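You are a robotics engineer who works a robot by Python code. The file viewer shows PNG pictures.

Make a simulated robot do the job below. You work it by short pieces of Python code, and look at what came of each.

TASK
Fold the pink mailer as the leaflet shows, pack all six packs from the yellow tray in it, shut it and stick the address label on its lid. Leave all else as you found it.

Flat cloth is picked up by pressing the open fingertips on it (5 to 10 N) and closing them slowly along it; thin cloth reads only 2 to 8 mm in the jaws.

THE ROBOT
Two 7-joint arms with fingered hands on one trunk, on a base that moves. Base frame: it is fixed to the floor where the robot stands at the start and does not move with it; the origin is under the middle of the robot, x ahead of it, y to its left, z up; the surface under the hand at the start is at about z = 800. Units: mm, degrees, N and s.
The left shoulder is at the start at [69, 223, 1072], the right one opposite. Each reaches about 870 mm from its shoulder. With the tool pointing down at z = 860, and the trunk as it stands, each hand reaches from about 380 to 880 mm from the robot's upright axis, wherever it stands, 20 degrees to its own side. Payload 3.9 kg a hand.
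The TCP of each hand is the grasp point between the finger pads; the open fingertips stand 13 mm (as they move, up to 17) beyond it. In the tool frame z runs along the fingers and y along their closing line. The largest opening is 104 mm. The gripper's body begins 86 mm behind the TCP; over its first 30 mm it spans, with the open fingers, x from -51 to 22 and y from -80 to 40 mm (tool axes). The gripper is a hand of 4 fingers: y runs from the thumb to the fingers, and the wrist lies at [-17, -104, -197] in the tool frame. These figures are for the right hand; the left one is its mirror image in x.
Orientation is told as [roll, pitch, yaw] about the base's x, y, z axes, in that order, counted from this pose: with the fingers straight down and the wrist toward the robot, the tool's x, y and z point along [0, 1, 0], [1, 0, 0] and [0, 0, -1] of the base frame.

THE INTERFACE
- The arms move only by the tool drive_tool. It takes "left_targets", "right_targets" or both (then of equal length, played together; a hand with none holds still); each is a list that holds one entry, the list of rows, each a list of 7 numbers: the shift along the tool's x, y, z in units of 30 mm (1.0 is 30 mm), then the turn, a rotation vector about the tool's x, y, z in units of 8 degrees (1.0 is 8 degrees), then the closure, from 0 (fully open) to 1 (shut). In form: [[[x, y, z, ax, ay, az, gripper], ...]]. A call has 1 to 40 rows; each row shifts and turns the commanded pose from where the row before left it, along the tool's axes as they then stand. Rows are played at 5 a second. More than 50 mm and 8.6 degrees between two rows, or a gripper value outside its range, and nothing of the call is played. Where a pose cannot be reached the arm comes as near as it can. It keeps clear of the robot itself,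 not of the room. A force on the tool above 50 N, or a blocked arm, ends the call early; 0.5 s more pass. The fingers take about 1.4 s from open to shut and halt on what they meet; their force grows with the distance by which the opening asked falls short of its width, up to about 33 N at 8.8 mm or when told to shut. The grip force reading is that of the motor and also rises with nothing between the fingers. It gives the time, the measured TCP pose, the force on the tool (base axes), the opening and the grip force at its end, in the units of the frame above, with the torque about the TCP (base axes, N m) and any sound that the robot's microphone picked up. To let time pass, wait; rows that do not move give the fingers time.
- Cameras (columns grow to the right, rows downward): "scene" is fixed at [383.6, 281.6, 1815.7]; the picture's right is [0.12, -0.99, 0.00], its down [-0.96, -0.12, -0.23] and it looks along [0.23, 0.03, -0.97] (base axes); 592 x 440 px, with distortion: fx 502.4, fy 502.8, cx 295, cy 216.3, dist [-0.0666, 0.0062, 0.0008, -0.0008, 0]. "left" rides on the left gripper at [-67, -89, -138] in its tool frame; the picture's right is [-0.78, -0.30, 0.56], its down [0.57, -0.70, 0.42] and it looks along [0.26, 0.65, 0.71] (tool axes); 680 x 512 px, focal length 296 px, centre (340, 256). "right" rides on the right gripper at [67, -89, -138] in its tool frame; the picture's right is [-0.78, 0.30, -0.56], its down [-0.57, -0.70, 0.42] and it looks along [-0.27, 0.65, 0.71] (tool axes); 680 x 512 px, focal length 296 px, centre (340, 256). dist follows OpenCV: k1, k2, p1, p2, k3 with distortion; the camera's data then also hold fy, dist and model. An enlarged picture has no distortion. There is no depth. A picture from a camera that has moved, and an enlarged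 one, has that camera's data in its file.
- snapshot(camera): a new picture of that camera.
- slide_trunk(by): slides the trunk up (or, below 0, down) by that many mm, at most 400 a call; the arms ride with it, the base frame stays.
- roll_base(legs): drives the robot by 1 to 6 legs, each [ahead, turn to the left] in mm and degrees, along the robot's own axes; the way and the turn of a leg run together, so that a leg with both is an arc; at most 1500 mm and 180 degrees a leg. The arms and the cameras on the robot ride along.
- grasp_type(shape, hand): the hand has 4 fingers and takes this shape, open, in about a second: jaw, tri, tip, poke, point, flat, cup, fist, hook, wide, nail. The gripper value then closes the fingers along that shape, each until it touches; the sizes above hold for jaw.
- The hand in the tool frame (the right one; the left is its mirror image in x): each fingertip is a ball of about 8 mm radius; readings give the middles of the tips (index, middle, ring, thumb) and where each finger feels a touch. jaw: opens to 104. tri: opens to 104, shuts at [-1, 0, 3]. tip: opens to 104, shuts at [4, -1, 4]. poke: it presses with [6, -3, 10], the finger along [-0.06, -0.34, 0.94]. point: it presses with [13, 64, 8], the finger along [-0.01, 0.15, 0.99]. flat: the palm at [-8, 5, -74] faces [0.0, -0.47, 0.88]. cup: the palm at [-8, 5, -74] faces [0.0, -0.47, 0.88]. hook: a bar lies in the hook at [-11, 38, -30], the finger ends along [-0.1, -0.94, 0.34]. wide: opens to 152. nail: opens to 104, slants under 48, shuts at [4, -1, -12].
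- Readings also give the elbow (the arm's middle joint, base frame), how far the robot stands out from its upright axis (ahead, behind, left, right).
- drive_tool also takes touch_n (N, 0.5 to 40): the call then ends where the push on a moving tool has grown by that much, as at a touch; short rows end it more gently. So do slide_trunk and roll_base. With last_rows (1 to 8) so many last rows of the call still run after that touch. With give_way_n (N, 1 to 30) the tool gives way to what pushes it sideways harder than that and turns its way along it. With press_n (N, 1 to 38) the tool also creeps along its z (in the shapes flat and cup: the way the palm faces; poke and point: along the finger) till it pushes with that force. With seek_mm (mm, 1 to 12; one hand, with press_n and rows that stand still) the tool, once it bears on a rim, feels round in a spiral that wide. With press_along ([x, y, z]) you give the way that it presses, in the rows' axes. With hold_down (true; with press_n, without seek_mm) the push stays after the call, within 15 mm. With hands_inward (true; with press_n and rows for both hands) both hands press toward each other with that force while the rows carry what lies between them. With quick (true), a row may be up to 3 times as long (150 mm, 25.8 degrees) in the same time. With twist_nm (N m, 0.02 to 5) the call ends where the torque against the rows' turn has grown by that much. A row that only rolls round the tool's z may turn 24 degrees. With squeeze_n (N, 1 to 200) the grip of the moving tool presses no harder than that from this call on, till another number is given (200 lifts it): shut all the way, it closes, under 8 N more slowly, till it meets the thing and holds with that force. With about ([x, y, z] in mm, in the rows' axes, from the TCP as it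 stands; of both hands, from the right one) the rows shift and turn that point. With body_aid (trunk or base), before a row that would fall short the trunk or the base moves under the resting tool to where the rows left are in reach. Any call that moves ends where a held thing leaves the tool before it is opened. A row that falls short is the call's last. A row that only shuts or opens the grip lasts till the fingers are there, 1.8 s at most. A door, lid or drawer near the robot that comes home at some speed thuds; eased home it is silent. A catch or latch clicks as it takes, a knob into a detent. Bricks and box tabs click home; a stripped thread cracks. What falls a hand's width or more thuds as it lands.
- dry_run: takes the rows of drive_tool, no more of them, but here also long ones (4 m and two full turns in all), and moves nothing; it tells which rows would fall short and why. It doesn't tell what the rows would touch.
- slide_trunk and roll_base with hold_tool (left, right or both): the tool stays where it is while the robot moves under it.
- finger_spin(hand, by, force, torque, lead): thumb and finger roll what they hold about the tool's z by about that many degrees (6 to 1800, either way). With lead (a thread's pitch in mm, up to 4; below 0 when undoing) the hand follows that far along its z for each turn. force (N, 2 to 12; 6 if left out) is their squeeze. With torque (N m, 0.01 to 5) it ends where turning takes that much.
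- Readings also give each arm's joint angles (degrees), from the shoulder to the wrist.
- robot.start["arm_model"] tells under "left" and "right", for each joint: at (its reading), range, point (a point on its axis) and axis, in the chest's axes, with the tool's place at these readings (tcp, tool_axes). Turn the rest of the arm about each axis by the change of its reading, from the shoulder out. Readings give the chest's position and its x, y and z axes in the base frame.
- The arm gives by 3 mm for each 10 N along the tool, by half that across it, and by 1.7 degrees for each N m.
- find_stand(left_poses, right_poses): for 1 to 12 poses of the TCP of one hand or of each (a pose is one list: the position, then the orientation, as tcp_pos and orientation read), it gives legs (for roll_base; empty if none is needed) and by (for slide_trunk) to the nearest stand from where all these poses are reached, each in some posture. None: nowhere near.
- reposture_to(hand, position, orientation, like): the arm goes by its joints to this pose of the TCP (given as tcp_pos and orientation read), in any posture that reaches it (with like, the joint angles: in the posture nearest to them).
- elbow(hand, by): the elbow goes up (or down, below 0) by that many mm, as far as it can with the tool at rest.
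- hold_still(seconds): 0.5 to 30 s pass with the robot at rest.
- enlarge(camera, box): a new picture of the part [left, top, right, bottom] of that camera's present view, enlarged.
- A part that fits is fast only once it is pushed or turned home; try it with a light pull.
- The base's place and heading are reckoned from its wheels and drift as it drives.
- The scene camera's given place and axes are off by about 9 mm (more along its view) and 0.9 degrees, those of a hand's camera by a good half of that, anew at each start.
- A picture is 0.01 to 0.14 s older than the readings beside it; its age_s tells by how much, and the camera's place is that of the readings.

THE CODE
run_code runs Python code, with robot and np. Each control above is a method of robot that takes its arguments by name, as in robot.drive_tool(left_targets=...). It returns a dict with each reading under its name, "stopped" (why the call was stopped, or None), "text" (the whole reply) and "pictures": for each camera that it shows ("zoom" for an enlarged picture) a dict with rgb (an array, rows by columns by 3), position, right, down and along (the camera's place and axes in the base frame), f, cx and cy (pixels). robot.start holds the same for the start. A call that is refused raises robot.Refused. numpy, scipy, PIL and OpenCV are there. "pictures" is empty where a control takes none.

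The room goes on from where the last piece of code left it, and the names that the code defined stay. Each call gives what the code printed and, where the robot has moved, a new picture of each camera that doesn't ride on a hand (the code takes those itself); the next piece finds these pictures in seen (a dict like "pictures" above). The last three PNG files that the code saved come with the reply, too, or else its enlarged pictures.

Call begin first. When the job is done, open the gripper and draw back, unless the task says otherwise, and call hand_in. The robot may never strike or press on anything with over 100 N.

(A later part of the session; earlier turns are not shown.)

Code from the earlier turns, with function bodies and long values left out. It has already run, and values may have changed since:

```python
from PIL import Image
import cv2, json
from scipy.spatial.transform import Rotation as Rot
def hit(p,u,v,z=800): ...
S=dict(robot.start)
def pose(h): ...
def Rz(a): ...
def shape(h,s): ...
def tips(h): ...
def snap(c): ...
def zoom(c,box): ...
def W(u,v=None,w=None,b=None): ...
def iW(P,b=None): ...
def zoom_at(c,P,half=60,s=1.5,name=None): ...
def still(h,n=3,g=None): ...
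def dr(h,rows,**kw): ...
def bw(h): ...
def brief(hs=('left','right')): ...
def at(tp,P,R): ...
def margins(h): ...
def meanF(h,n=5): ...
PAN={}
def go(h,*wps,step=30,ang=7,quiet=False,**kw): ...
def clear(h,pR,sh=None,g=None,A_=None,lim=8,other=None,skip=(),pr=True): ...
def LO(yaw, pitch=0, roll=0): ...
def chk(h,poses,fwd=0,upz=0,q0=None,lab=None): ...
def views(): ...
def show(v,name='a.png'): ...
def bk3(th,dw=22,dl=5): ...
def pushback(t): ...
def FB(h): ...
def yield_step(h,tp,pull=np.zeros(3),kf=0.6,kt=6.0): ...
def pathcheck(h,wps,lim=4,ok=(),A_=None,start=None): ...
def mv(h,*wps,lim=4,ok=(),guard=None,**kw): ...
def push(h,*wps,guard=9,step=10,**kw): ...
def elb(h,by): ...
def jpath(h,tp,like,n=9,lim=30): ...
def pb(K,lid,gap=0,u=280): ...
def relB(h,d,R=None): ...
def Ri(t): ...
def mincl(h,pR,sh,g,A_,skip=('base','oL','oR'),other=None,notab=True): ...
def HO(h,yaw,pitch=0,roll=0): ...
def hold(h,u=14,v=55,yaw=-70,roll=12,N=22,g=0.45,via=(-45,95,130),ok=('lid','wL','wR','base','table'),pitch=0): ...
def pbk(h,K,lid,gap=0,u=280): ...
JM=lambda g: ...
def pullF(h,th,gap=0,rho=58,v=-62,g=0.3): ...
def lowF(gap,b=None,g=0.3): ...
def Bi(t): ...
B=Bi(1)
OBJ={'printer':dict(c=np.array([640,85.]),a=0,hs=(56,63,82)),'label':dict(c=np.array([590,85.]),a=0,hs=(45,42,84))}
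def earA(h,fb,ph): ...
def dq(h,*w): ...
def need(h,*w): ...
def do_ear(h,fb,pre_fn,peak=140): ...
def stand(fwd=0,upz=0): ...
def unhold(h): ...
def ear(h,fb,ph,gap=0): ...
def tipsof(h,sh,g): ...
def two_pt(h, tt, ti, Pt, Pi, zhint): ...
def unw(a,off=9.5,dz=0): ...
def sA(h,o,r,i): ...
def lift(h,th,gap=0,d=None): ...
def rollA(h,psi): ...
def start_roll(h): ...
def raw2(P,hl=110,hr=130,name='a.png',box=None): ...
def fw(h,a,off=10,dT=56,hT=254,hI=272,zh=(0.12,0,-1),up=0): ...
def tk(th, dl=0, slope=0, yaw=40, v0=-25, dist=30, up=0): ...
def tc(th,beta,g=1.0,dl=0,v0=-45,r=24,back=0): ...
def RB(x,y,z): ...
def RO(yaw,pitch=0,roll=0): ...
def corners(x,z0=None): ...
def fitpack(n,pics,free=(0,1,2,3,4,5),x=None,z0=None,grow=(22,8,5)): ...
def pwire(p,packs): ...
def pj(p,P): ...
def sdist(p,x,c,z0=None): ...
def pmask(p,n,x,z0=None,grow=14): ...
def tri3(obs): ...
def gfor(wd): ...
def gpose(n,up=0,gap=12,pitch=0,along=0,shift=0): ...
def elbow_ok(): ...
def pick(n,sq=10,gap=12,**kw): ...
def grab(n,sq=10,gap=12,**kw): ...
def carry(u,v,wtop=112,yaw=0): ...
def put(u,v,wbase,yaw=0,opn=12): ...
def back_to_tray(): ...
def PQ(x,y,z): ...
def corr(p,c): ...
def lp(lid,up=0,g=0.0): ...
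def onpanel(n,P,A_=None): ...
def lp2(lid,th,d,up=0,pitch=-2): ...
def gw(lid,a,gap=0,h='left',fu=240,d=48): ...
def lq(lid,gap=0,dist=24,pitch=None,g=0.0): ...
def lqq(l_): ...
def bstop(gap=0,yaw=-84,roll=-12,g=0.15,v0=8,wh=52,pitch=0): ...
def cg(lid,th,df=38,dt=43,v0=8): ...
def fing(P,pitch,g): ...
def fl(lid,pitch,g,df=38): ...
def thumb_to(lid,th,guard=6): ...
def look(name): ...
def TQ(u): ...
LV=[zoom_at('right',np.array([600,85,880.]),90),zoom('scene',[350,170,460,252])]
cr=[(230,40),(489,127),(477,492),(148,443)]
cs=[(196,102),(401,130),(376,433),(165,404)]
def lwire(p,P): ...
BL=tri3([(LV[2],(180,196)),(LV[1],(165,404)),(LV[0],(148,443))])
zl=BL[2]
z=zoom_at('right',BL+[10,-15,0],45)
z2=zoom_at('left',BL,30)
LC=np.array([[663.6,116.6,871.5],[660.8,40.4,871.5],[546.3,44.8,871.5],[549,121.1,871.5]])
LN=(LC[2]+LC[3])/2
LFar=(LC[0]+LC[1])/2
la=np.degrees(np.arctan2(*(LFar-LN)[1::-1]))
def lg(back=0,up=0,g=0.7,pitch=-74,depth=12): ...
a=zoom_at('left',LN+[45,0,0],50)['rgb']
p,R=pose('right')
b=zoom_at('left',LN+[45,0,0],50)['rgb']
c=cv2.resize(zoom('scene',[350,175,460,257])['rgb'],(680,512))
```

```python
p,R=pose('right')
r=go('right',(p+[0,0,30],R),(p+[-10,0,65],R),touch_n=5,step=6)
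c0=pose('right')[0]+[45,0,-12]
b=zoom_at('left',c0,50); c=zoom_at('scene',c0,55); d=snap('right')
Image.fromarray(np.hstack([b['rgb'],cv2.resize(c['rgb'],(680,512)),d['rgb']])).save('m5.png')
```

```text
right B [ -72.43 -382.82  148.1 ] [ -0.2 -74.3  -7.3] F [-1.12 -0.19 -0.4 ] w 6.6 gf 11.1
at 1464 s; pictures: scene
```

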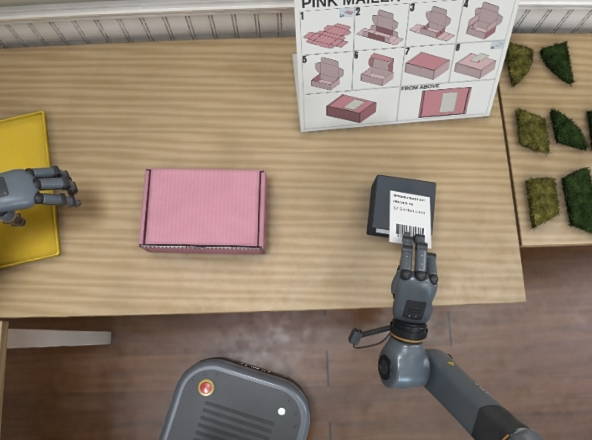

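View /workdir/runs/start0/m5.png

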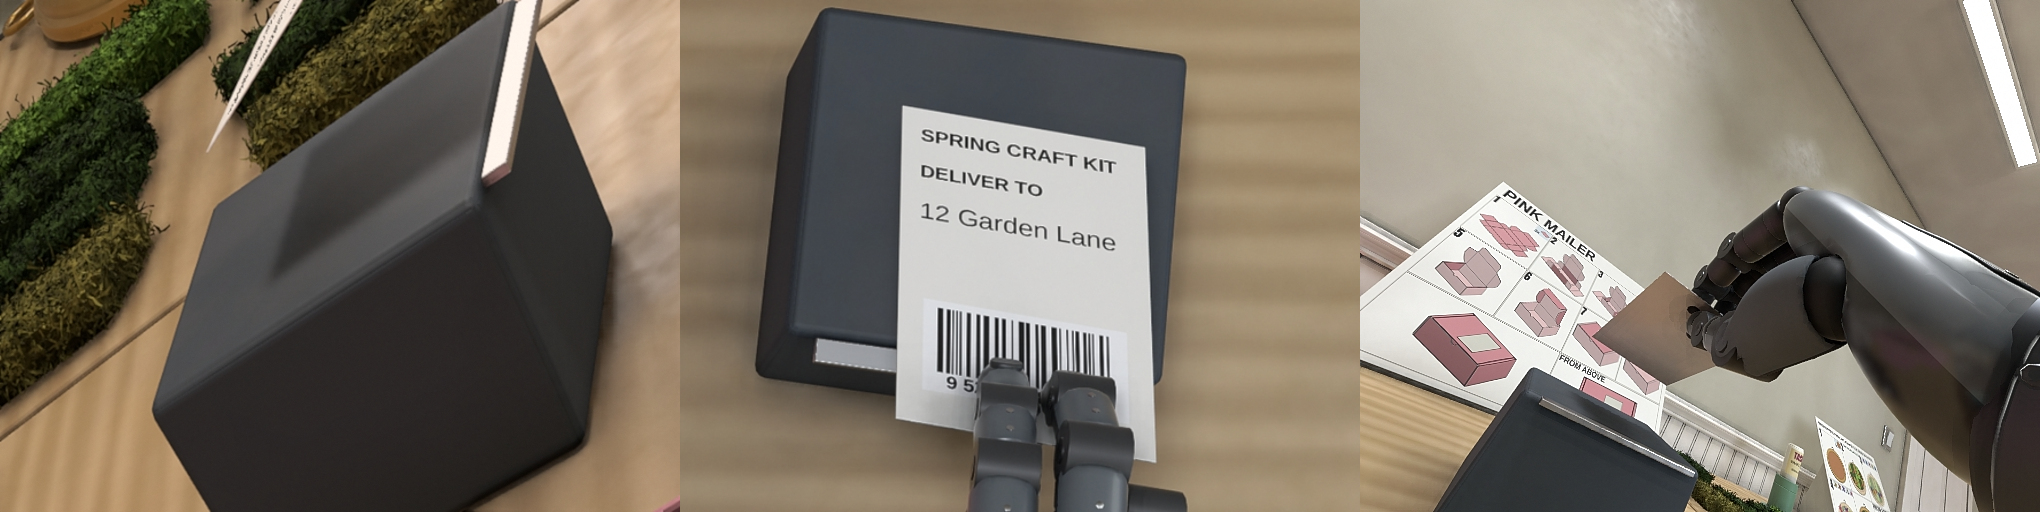

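```python
R=LO(0,-74,0)
w=[(W(-60,-200,160),R),(W(-46,-20,150),R)]
need('right',*w,(W(-46,-20,100),R)); mv('right',*w,lim=10,step=25); margins('right')
w=[(W(20,210,150),LO(-75,-10,0))]; need('left',*w); mv('left',*w,lim=10,step=25)
c0=W(0,-20,132)
HV=[zoom_at('left',c0,75),zoom_at('scene',c0,90),zoom_at('right',c0,90)]
Image.fromarray(np.hstack([np.pad(p['rgb'],((0,512-p['rgb'].shape[0]),(0,680-p['rgb'].shape[1]),(0,0))) for p in HV])).save('m6.png')
```

```text
right B [-46.01 -20.89 151.1 ] [ -0.6 -73.7   0.4] F [0.92 0.11 0.2 ] w 6.6 gf 11.9
right [  60.4   23.7 -105.7   93.6  -56.1  -93.2  122.9] margin 21.799999999999997
left B [ 18.93 209.15 148.5 ] [  0.1 -10.3 -75. ] F [ 0.75 -0.57  0.2 ] w 88.8 gf 0.1
at 1468 s; pictures: scene
```

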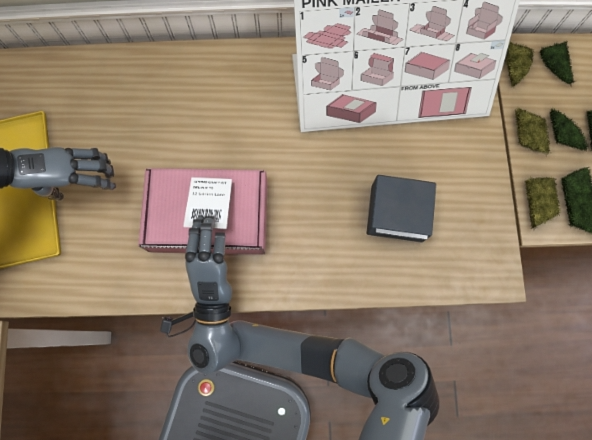

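View /workdir/runs/start0/m6.png

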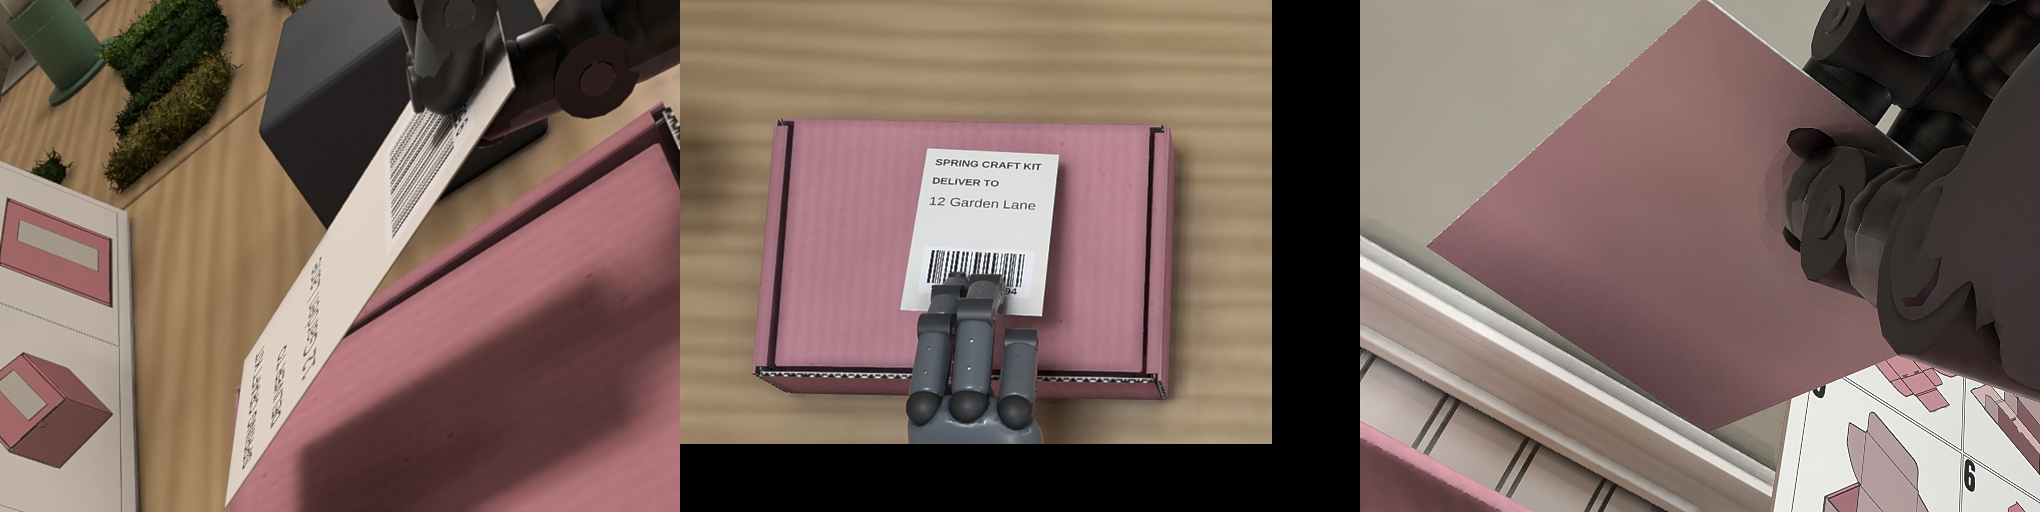

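View /workdir/runs/start0/m6.png

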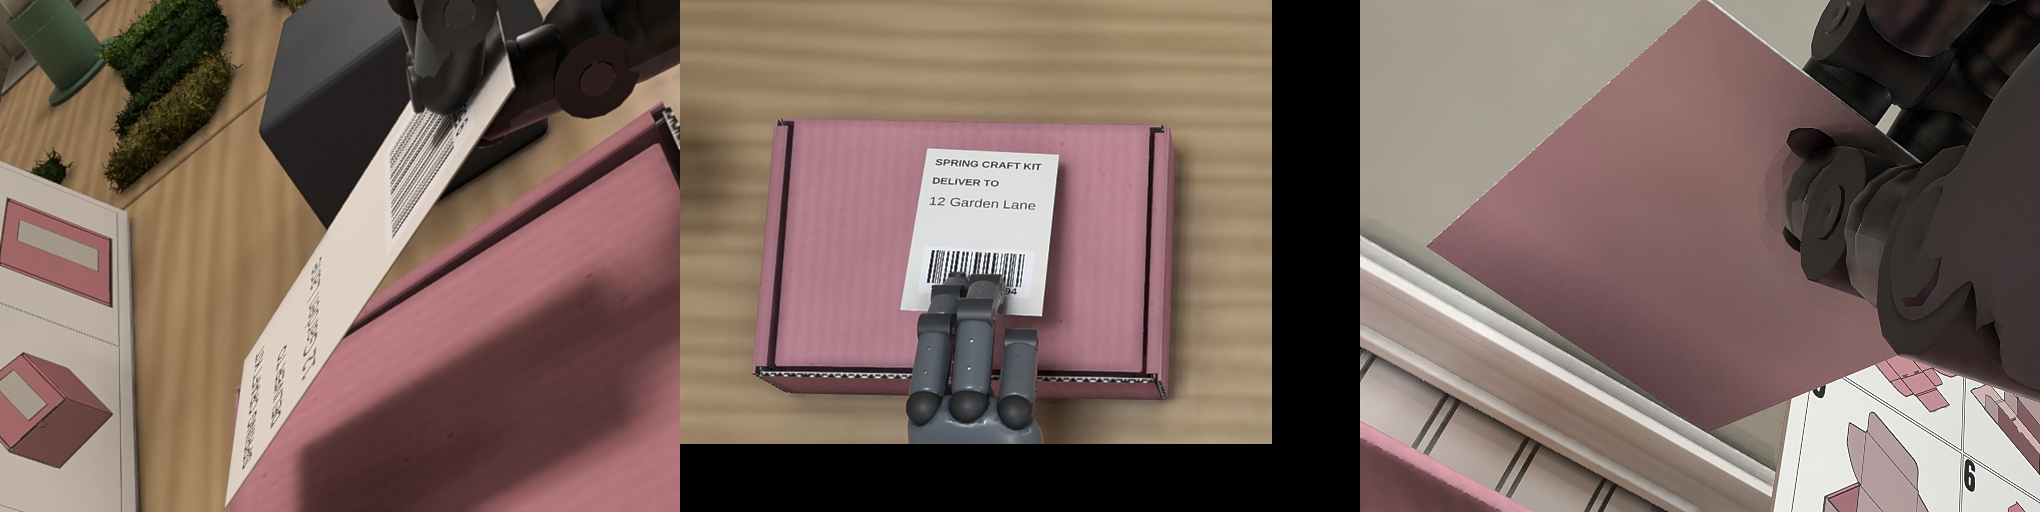

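```python
Lc,Sc,Rc=HV
FLp=tri3([(Lc,(225,506)),(Sc,(247,149)),(Rc,(67,246))])
FRp=tri3([(Lc,(245,360)),(Sc,(378,155)),(Rc,(353,431))])
NLp=tri3([(Lc,(515,91)),(Sc,(221,309)),(Rc,(345,-2))])
NRp=tri3([(Lc,(499,12)),(Sc,(362,316))])
LP=np.array([FLp,FRp,NRp,NLp]); print(iW(LP).round(1))
print([np.linalg.norm(LP[i]-LP[(i+1)%4]).round(1) for i in range(4)])
for c in HV: print(pj(c,LP).round(0).tolist())
for uv in [(95,120),(490,126),(484,381),(73,372)]: print(iW(hit(Sc,*uv,z=879.5)).round(1))
brief()
p=snap('scene'); Image.fromarray(p['rgb']).save('a.png')
```

```text
[[ 50.3  17.  112.4]
 [ 48.4 -58.6 108.6]
 [-55.  -57.9 143.7]
 [-54.7  16.9 154.7]]
[np.float64(75.7), np.float64(109.2), np.float64(75.6), np.float64(113.1)]
[[224.0, 505.0], [245.0, 359.0], [500.0, 11.0], [512.0, 90.0]]
[[247.0, 149.0], [378.0, 155.0], [362.0, 316.0], [220.0, 310.0]]
[[67.0, 247.0], [352.0, 431.0], [695.0, 324.0], [344.0, 1.0]]
[ 79.1 116.9  79.5]
[  76.5 -121.4   79.5]
[ -79.2 -120.9   79.5]
[-75.2 117.7  79.5]
left B [ 18.93 209.15 148.5 ] [  0.1 -10.3 -75. ] F [ 0.75 -0.57  0.2 ] w 88.8 gf 0.1
right B [-46.5  -20.74 151.5 ] [ -0.9 -73.7   0.6] F [ 0.15  0.49 -0.1 ] w 6.6 gf 12.0
at 1468 s; pictures: a.png
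```

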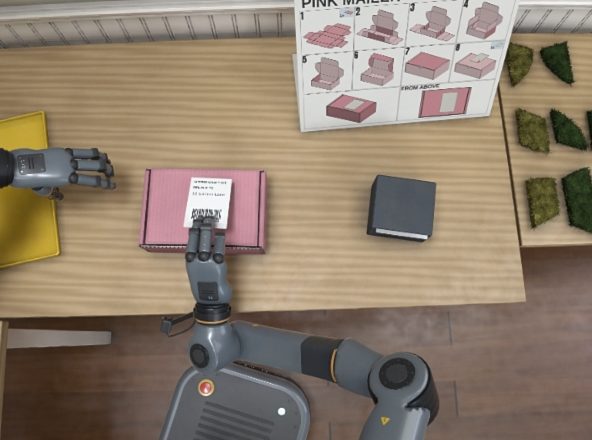

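```python
z1=zoom('scene',[395,45,505,127]); z2=zoom('scene',[345,165,455,247]); z3=zoom('scene',[295,0,515,140])
Image.fromarray(np.hstack([cv2.resize(z['rgb'],(680,506)) for z in (z1,z2,z3)])).save('a.png')
```

```text
at 1468 s; pictures: none, as the robot has not moved
```

View /workdir/runs/start0/a.png

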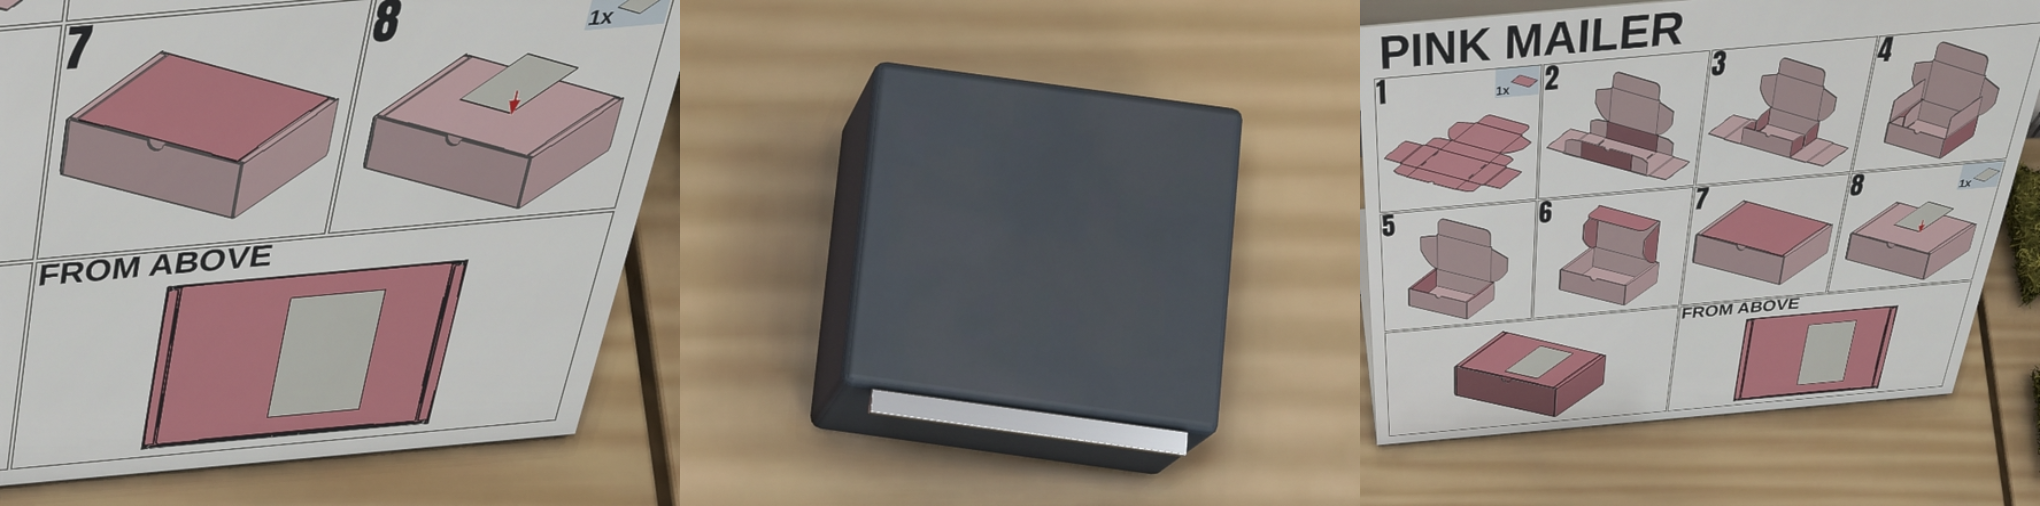

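```python
from scipy.optimize import least_squares
LC=np.array([[57,38,0],[57,-38,0],[-57,-38,0],[-57,38,0.]])
def lab_fit(obs,x0):
    def P(x): return W(LC@Rot.from_euler('xyz',x[3:],degrees=True).as_matrix().T+x[:3])
    def f(x):
        Q=P(x); return np.concatenate([(pj(c,Q[i:i+1])[0]-np.array(uv))*np.linalg.norm(Q[i]-c['position'])/c['f']*wt for c,i,uv,wt in obs])
    s=least_squares(f,x0); print('label',s.x.round(1),'res mm',np.abs(s.fun).max().round(1)); print(iW(P(s.x)).round(1)); return s.x,P(s.x)
obs=[(Lc,0,(225,506),1),(Lc,1,(245,360),1),(Lc,3,(515,91),1),(Lc,2,(499,12),.3),(Sc,0,(247,149),1),(Sc,1,(378,155),1),(Sc,2,(362,316),1),(Sc,3,(221,309),1),(Rc,0,(67,246),1),(Rc,1,(353,431),1),(Rc,3,(345,-2),1)]
xl,PL=lab_fit(obs,[0,-20,130,0,20,0])
print(tips('right')); 
pR=pose('right')
print([iW(pR[1]@t+pR[0]).round(1) for t in tipsof('right','tri',0.95)])
for pit in (-74,-78,-70):
  for w in (104,101,98):
    print(pit,w,end=''); clear('right',(W(-43,-21,w),LO(0,pit,0)),g=0.95,lim=15)
for g in (0.95,0.9,0.85,0.8): print(g,[iW(pR[1]@t+pR[0]).round(1) for t in tipsof('right','tri',g)])
```

```text
label [ -3.  -20.9 131.3   3.5  21.7  -0.1] res mm 2.7
[[ 50.8  16.9 112.4]
 [ 49.  -58.9 108.1]
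 [-56.9 -58.8 150.2]
 [-55.1  17.  154.5]]
[[543.94 452.1  958.63]
 [545.83 433.8  958.34]
 [480.62 409.27 964.2 ]
 [539.76 445.94 946.39]]
[array([-46.9, -20.8, 139.6]), array([-39.7, -13.5, 160.5]), array([-39.7, -31.7, 160.6])]
-74 104   thumb1/F:3 thumb1/lid:5 thumb1/tuck:5 thumb2/lid:6 thumb2/tuck:8 thumb2/F:14 thumb0/F:14
-74 101   thumb1/F:-0 thumb1/lid:2 thumb1/tuck:2 thumb2/lid:3 thumb2/tuck:5 thumb2/F:12 thumb0/F:13
-74 98   thumb1/F:-3 thumb1/lid:-1 thumb1/tuck:-1 thumb2/lid:-0 thumb2/tuck:3 thumb2/F:11 thumb0/F:11
-78 104   thumb1/F:-0 thumb1/tuck:3 thumb1/lid:3 thumb2/lid:4 thumb2/tuck:7 thumb0/F:11 thumb2/F:14
-78 101   thumb1/F:-3 thumb1/lid:-0 thumb1/tuck:0 thumb2/lid:1 thumb2/tuck:5 thumb0/F:10 thumb2/F:12
-78 98   thumb1/F:-6 thumb1/lid:-3 thumb1/tuck:-3 thumb2/lid:-2 thumb2/tuck:3 thumb0/F:9 thumb2/F:11
-70 104   thumb1/F:5 thumb1/lid:7 thumb1/tuck:7 thumb2/lid:7 thumb2/tuck:9 thumb2/F:14
-70 101   thumb1/F:2 thumb1/lid:4 thumb1/tuck:4 thumb2/lid:4 thumb2/tuck:6 thumb2/F:12
-70 98   thumb1/F:-1 thumb1/lid:1 thumb1/tuck:1 thumb2/lid:1 thumb2/tuck:3 thumb2/F:10 thumb0/F:14
0.95 [array([-46.9, -20.8, 139.6]), array([-39.7, -13.5, 160.5]), array([-39.7, -31.7, 160.6])]
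0.9 [array([-47.7, -20.8, 137.2]), array([-39. , -13.2, 162.9]), array([-39. , -31.7, 163.1])]
0.85 [array([-48.4, -20.8, 134.7]), array([-38.4, -13. , 165.4]), array([-38.3, -31.7, 165.6])]
0.8 [array([-49.2, -20.8, 132.3]), array([-37.7, -12.7, 167.9]), array([-37.5, -31.7, 168.1])]
at 1468 s; pictures: none, as the robot has not moved
```

```python
def labR(x): return Rz(B['a'])@Rot.from_euler('xyz',x[3:],degrees=True).as_matrix()
p0,R0_=pose('right')
Rl=labR(xl); cl=W(xl[:3])
T_R=R0_.T@Rl; T_p=R0_.T@(cl-p0)   # label in tool frame
def hand_for(far,tilt,yaw=-0.6):
    Rl=labR(np.array([0,0,0,0,tilt,yaw])); c=W(far)-Rl@np.array([57,0,0.]); R=Rl@T_R.T
    return c-R@T_p,R
tg=hand_for([57.0,-22.2,85],23)
print(iW(tg[0]).round(1)); clear('right',tg,g=0.95,lim=15)
push('right',tg,guard=3,step=8)
def lab_now():
    p,R=pose('right'); return LC@(R@T_R).T+p+R@T_p
def labviews(P,half=(150,70,150)):
    c=P.mean(0)
    v=[zoom_at('left',c,half[0]),zoom_at('scene',c,half[1]),snap('right')]
    Image.fromarray(np.hstack([lwire(p,P) for p in v])).save('a.png'); return v
HV=labviews(lab_now()); print(iW(lab_now()).round(1))
```

```text
[-38.4 -20.9 128.5]
   clear
right B [-36.33 -19.41 126.6 ] [-10.9 -72.1  11.2] F [-0.31 -0.07  0.4 ] w 6.5 gf 12.0
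[[ 59.4  17.8  83.3]
 [ 58.9 -58.2  83.2]
 [-46.  -57.7 127.6]
 [-45.6  18.3 127.8]]
at 1470 s; pictures: scene
```

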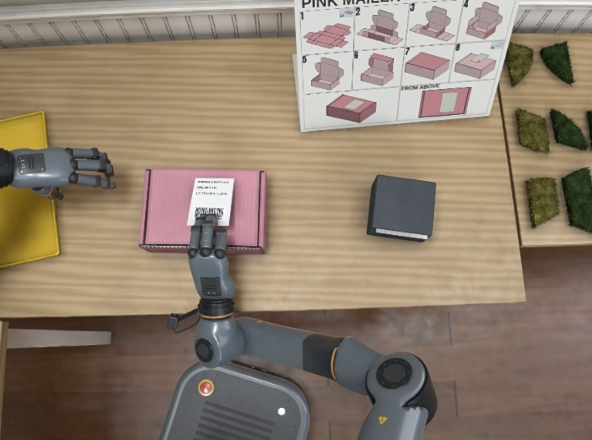

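View /workdir/runs/start0/a.png

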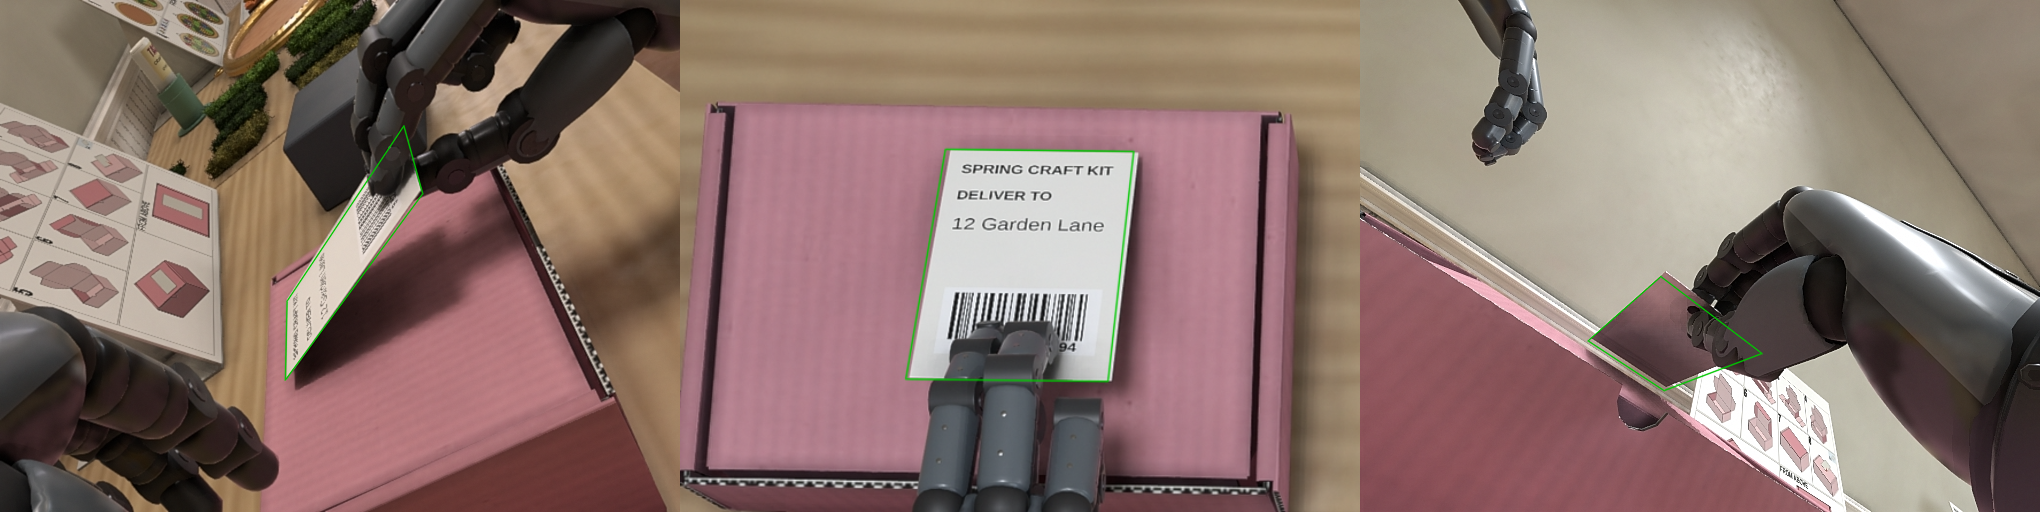

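```python
RH=tg[1]
push('right',(W(-38.4,-20.6,124.5),RH),guard=3,step=5)
push('right',(W(-38.4,-20.6,121),RH),guard=3,step=3)
print(meanF('right').round(2))
def arc(w): return W(57.2-np.sqrt(104.9**2-(w-78)**2),-20.6,w)
push('right',*[(arc(w),RH) for w in (117,113)],guard=3,step=4)
print(meanF('right').round(2))
def lab_model(tilt,far=(57.3,-22.2,78)):
    Rl=labR(np.array([0,0,0,0,tilt,-0.6])); return LC@Rl.T+W(far)-Rl@np.array([57,0,0.])
HV=labviews(lab_model(18.2))
```

```text
right B [-38.26 -20.73 125.6 ] [-11.  -72.   10.7] F [-0.3   0.03  0.4 ] w 6.5 gf 11.4
right B [-38.43 -21.42 120.4 ] [-10.9 -72.1  11.2] F [-0.43 -0.26 -0.3 ] w 6.5 gf 12.0
[0.21 0.22 0.33]
right B [-41.89 -19.78 113.1 ] [-10.9 -72.1  11.2] F [ 0.44 -0.65 -0.8 ] w 6.6 gf 12.0
[-0.05  0.28  0.04]
at 1474 s; pictures: scene
```

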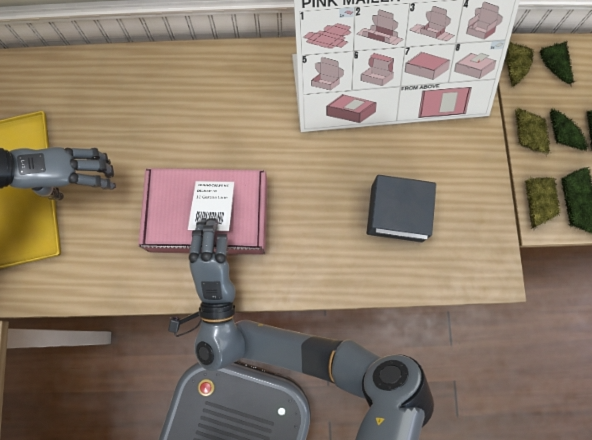

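View /workdir/runs/start0/a.png

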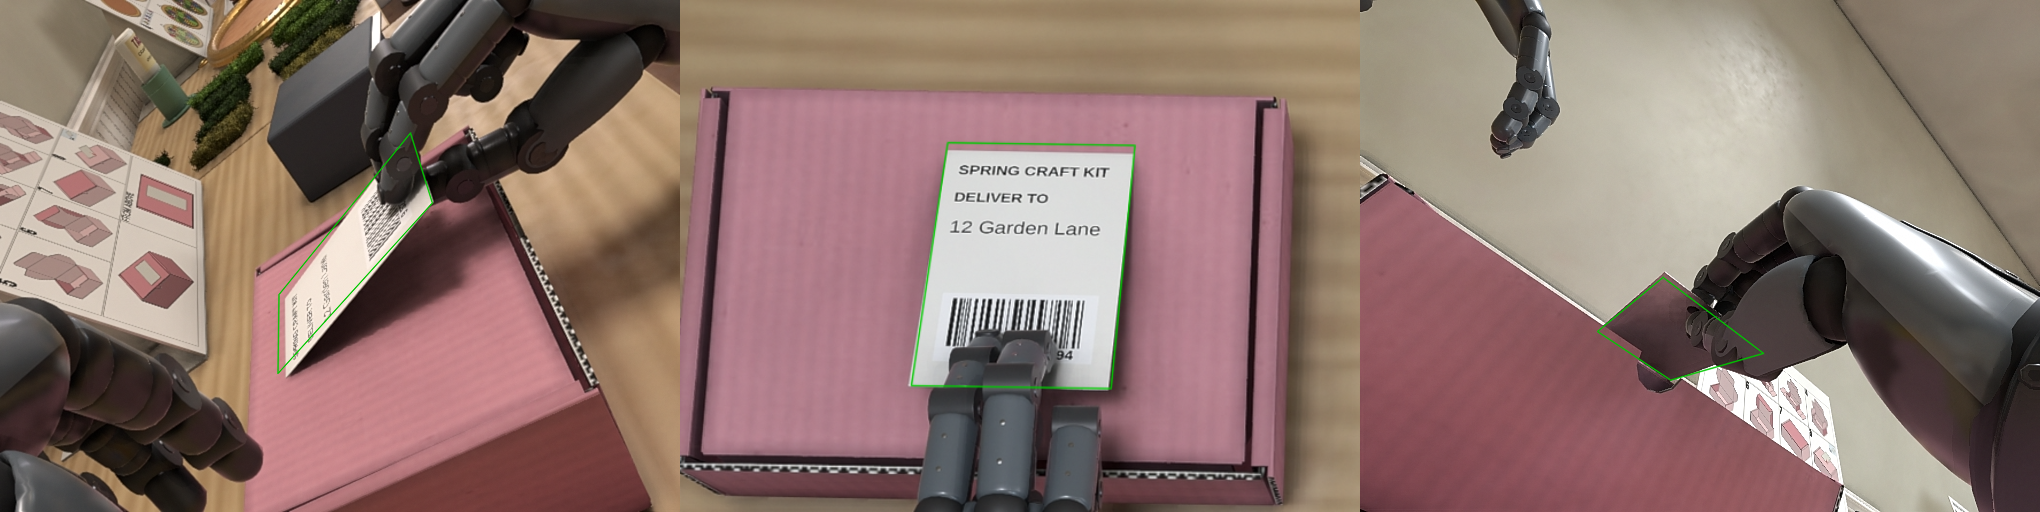

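```python
c1=zoom_at('left',W(50,-10,78),55); c2=zoom_at('scene',W(0,-10,85),70); c3=zoom_at('right',W(0,-20,90),110)
HV=[c1,c2,c3]
def hs(v,name='a.png'):
    ims=[p['rgb'] if isinstance(p,dict) else p for p in v]; H=max(i.shape[0] for i in ims)
    Image.fromarray(np.hstack([np.pad(i,((0,H-i.shape[0]),(0,680-i.shape[1] if i.shape[1]<680 else 0),(0,0))) for i in ims])).save(name)
hs(HV); print(iW(lab_now()).round(1))
```

```text
[[ 53.8  17.5  69.9]
 [ 53.4 -58.5  69.8]
 [-51.6 -57.9 114.2]
 [-51.1  18.1 114.4]]
at 1474 s; pictures: none, as the robot has not moved
```

View /workdir/runs/start0/a.png

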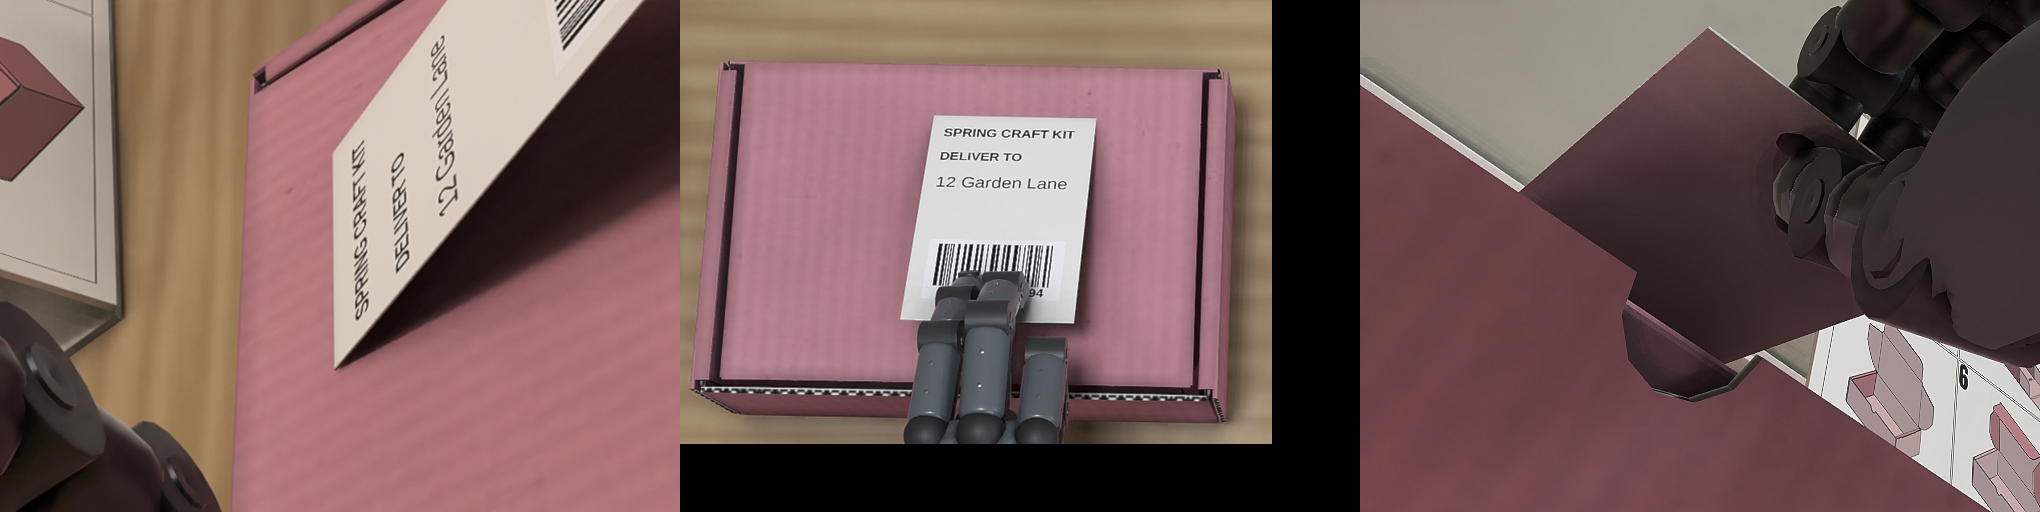

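```python
obs=[(c1,0,(335,369),1),(c1,1,(333,153),1),(c2,0,(254,115),1),(c2,1,(416,118),1),(c2,2,(394,323),1),(c2,3,(221,319),1),(c3,3,(349,28),1)]
xl2,PL2=lab_fit(obs,[0,-20,95,0,20,0])
print(iW(tri3([(c1,(335,369)),(c2,(254,115))])).round(1), iW(tri3([(c1,(333,153)),(c2,(416,118))])).round(1))
print('far right box corner',iW(tri3([(c1,(253,73)),(c2,(543,70))])).round(1))
for uv in [(42,62),(545,70),(537,396),(14,387)]: print(iW(hit(c2,*uv,z=879.5)).round(1))
for uv in [(63,63),(521,70),(512,388),(41,379)]: print('lid',iW(hit(c2,*uv,z=877)).round(1))
print(meanF('right',8).round(2))
```

```text
label [  1.9 -20.9  94.6   0.5  21.4  -0.3] res mm 0.7
[[ 55.3  16.8  74.1]
 [ 54.6 -59.2  73.5]
 [-51.5 -58.6 115. ]
 [-50.8  17.4 115.7]]
[55.8 16.6 73.1] [ 55.  -59.3  73.5]
far right box corner [  79.  -118.2   73.6]
[ 79.5 116.   79.5]
[  76.8 -119.6   79.5]
[ -77.9 -119.1   79.5]
[-75.  116.7  79.5]
lid [ 80.  106.9  77. ]
lid [  77.6 -108.2   77. ]
lid [ -73.8 -107.5   77. ]
lid [-70.8 105.5  77. ]
[-0.22  0.12 -0.08]
at 1476 s; pictures: scene
```

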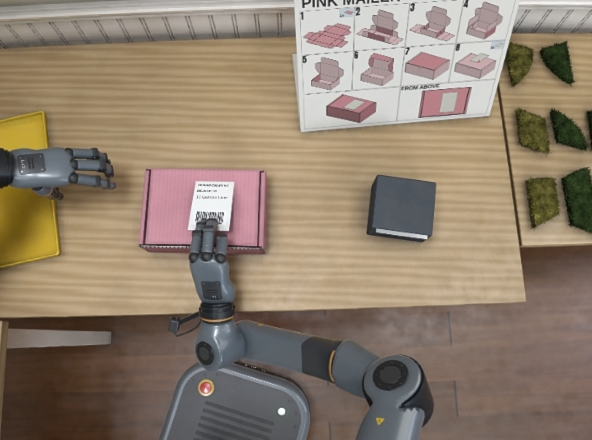

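```python
push('right',(W(-41.8,-20.4,109),RH),guard=2.5,step=2)
push('right',(W(-41.8,-20.4,105),RH),guard=2.5,step=2)
print(meanF('right',8).round(2))
c1=zoom_at('left',W(0,-10,85),110); c2=zoom_at('scene',W(0,-10,85),70); c3=zoom_at('right',W(-40,-20,90),160)
hs([c1,c2,c3])
```

```text
right B [-41.33 -20.23 108.2 ] [-11.9 -71.7  11.7] F [0.16 0.59 0.1 ] w 6.3 gf 12.5
right B [-42.55 -21.42 106.2 ] [-12.  -71.8  11.8] F [0.05 0.5  0.  ] w 6.3 gf 11.7
[-0.1   0.14  0.19]
at 1480 s; pictures: scene
```

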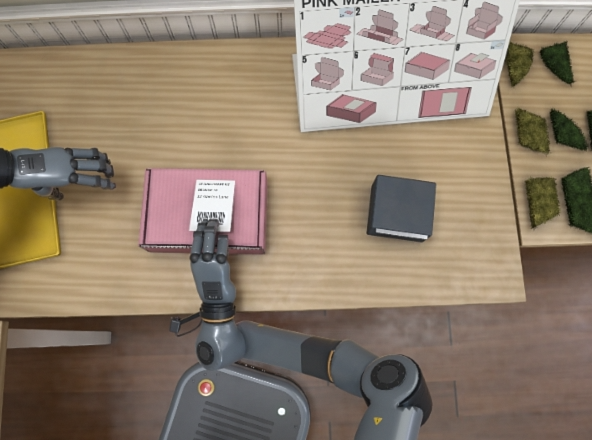

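View /workdir/runs/start0/a.png

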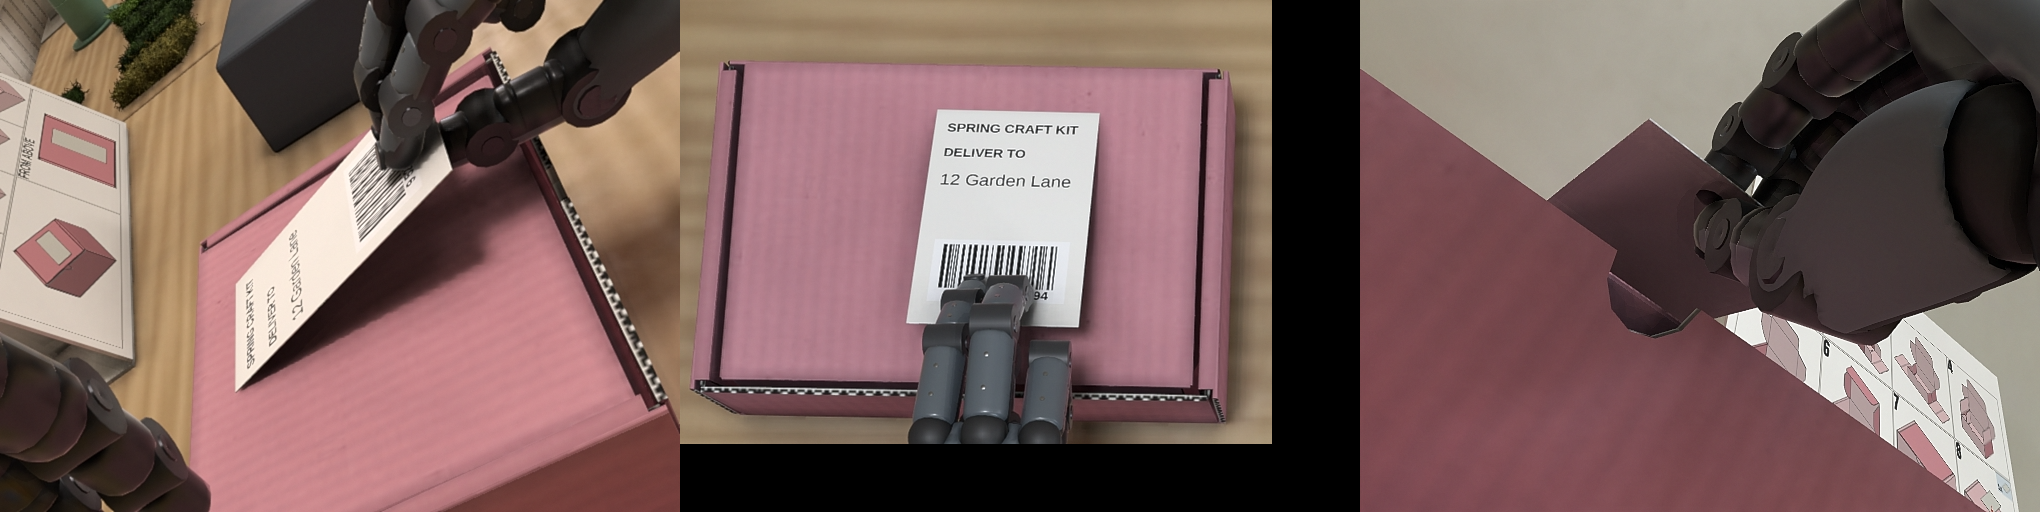

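```python
push('right',(W(-41.0,-19.6,105),RH),guard=2.5,step=2)
c2=zoom_at('scene',W(0,-10,85),70)
PT=np.array([-12.8,63.3,0.1])
print(S['left_joints'] if 'left_joints' in S else [k for k in S if k.startswith('left')])
for yaw,pit in ((-75,-10),(-75,-20),(-75,-30),(-60,-20)):
    t=at(PT,W(50,-21,86),LO(yaw,pit,0)); print(yaw,pit,iW(t[0]).round(0),end=''); clear('left',t,sh='point',g=0,lim=30,other=True)
hs([c2])
```

```text
right B [-42.   -19.87 104.9 ] [-10.7 -72.4  10.6] F [0.21 0.08 0.1 ] w 5.0 gf 12.5
['left_tcp_pos', 'left_orientation', 'left_ft_force', 'left_torque', 'left_width', 'left_finger_force', 'left_shape', 'left_fingertips', 'left_joint angles', 'left_elbow', "left joints allow a turn about the tool's z of", 'left hand out of reach, approached as far as the arm can', 'left_mean force', 'left_still pressing with', 'left_touch']
-75 -10 [46. 43. 75.]   index2/lid:-1 thumb2/lid:13 thumb1/lid:17 index1/lid:18 index2/K:22 middle1/lid:22 middle2/lid:25 ring2/lid:27 ring1/lid:27 ring1/K:27 ring2/K:27 middle1/K:28
-75 -20 [47. 40. 64.]   index2/lid:-0 thumb2/lid:3 thumb1/lid:6 middle2/lid:12 middle1/lid:12 ring2/lid:14 ring2/K:15 ring1/lid:15 ring1/K:16 index1/lid:16 middle1/K:21 thumb0/lid:21 index2/K:22 middle0/lid:22 middle2/K:24 ring0/lid:27 ring0/K:27 middle0/K:28
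-75 -30 [48. 35. 54.]   thumb2/lid:-7 thumb1/lid:-5 middle2/lid:-2 middle1/lid:-0 index2/lid:-0 ring2/lid:0 ring1/lid:3 ring2/K:3 ring1/K:4 thumb0/lid:5 middle0/lid:13 index1/lid:15 middle1/K:15 ring0/lid:17 ring0/K:17 middle2/K:18 middle0/K:21 index2/K:22 thumb0/wL:24 thumb0/iL:25 thumb0/rL:25 ring2/wL:30 thumb0/oL:30
-60 -20 [31. 37. 64.]   index2/lid:-0 thumb2/lid:3 thumb1/lid:6 middle2/lid:12 middle1/lid:12 ring2/lid:14 ring1/lid:15 index1/lid:16 thumb0/lid:21 index2/K:22 middle0/lid:23 ring1/K:23 ring0/lid:27 ring2/K:28
at 1481 s; pictures: scene, a.png
```

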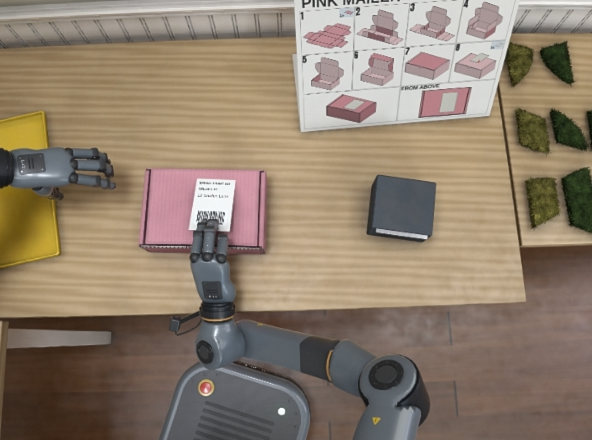

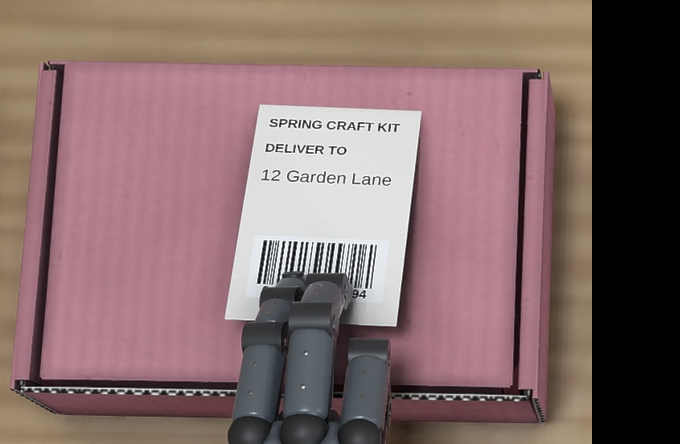

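```python
def rep(c,pts,z):
    Q=np.array([iW(hit(c,*uv,z=800+zz)) for uv,zz in zip(pts,z)]); print(Q.round(1).tolist()); return Q
Q=rep(c2,[(259,104),(421,110),(398,326),(225,318)],[74,74,107.5,107.5])
print('yaw far',np.degrees(np.arctan2(Q[1,0]-Q[0,0],Q[0,1]-Q[1,1])).round(1),'side',np.degrees(np.arctan2((Q[0,1]+Q[1,1]-Q[2,1]-Q[3,1]),(Q[0,0]+Q[1,0]-Q[2,0]-Q[3,0]))).round(1),'len',np.linalg.norm(Q[0]-Q[3]).round(1))
Qb=rep(c2,[(41,62),(549,71),(537,396),(11,388)],[76]*4); print(Qb.mean(0).round(1))
print(tips('right'),S.get('right_touch'))
for yaw,pit in ((-75,-5),(-75,0),(-60,0)):
    t=at(PT,W(51,-21,86),LO(yaw,pit,0)); print(yaw,pit,iW(t[0]).round(0),end=''); clear('left',t,sh='point',g=0,lim=30,other=True); chk('left',[t])
c1=zoom_at('left',W(0,-10,85),110); c3=zoom_at('right',W(-40,-20,100),80); hs([c1,c2,c3])
```

```text
[[61.2, 14.4, 74.0], [58.6, -61.6, 74.0], [-52.0, -59.1, 107.5], [-48.8, 17.2, 107.5]]
yaw far -1.9 side -1.4 len 115.0
[[80.8, 117.6, 76.0], [77.5, -121.2, 76.0], [-77.2, -118.8, 76.0], [-74.8, 119.1, 76.0]]
[ 1.6 -0.9 76. ]
[[548.35 453.81 911.59]
 [549.42 436.06 910.83]
 [485.58 410.67 920.24]
 [544.51 447.5  899.57]] [[8.1, 2.6, 3.0], [-11.3, 0.0, 2.3], None, [1.0, 2.9, 2.0]]
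-75 -5 [47. 43. 81.]   index2/lid:-1 index1/lid:18 thumb2/lid:18 index2/K:21 thumb1/lid:23 middle1/lid:26
   0 [ 30  62 -34 106  85 -55 -26] err 0.0 margin 38 elbow [ 309  836 1077]
-75 0 [47. 43. 86.]   index2/lid:-1 index1/lid:18 index2/K:21 thumb2/lid:23 thumb1/lid:28
   0 [ 37  65 -42 105  85 -56 -22] err 0.0 margin 39 elbow [ 326  835 1102]
-60 0 [30. 40. 86.]   index2/lid:-1 index1/lid:18 index2/K:21 thumb2/lid:23 thumb1/lid:28
   0 [ 33  68 -43 115  68 -51   5] err 0.0 margin 29 elbow [ 308  849 1102]
at 1481 s; pictures: none, as the robot has not moved
```

View /workdir/runs/start0/a.png

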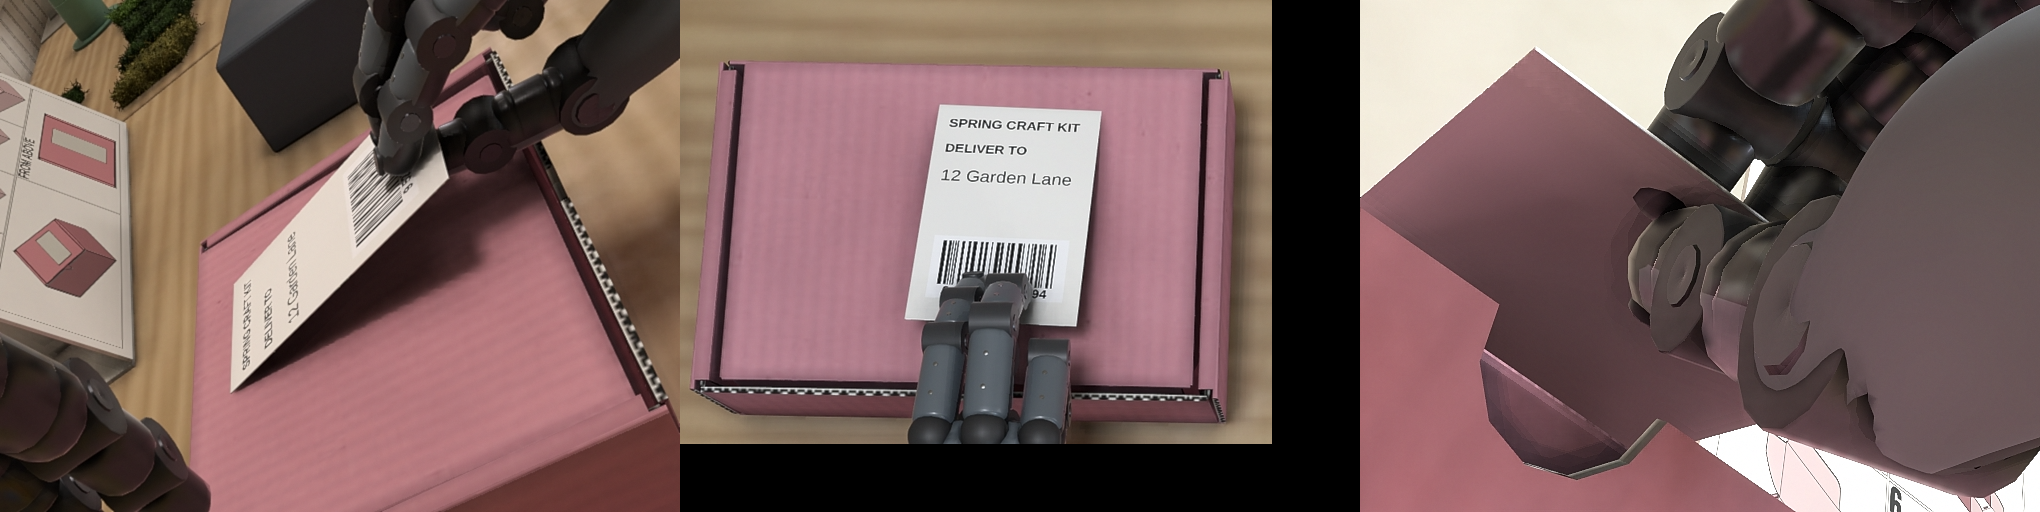

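```python
RH=Rz(1.3)@RH
push('right',(W(-42.6,-19.8,105),RH),guard=2.5,step=2)
go('left',(W(25,205,175),LO(-75,-3,0)))
shape('left','point')
RLp=LO(-75,-3,0)
mv('left',at(PT,W(53,60,135),RLp),at(PT,W(53,-21,108),RLp),step=20)
print(iW(tips('left')).round(1))
c2=zoom_at('scene',W(0,-10,85),70); c1=zoom_at('left',W(30,-20,85),110); c3=zoom_at('right',W(0,-20,100),150); hs([c1,c2,c3])
```

```text
right B [-41.5  -19.91 105.  ] [-10.4 -71.9  11.8] F [0.61 0.04 0.2 ] w 5.6 gf 12.7
left B [ 25.79 206.28 176.  ] [ -0.3  -2.6 -74.9] F [-0.67  0.37  0.5 ] w 88.8 gf 0.1
left point [[-12.5, 63.4, 0.9], [11.2, -8.4, -49.4], [30.3, -10.5, -57.5], [-18.9, 32.2, -25.9]] 0.1
left B [ 48.09  42.49 104.9 ] [  0.   -3.3 -74.9] F [ 0.26 -0.43 -0.5 ] w 0.1 gf 0.2
[[ 52.4 -17.5 107. ]
 [ 56.4  56.1 160.8]
 [ 73.4  63.2 165.5]
 [ 37.2  10.7 133.1]]
at 1486 s; pictures: scene
```

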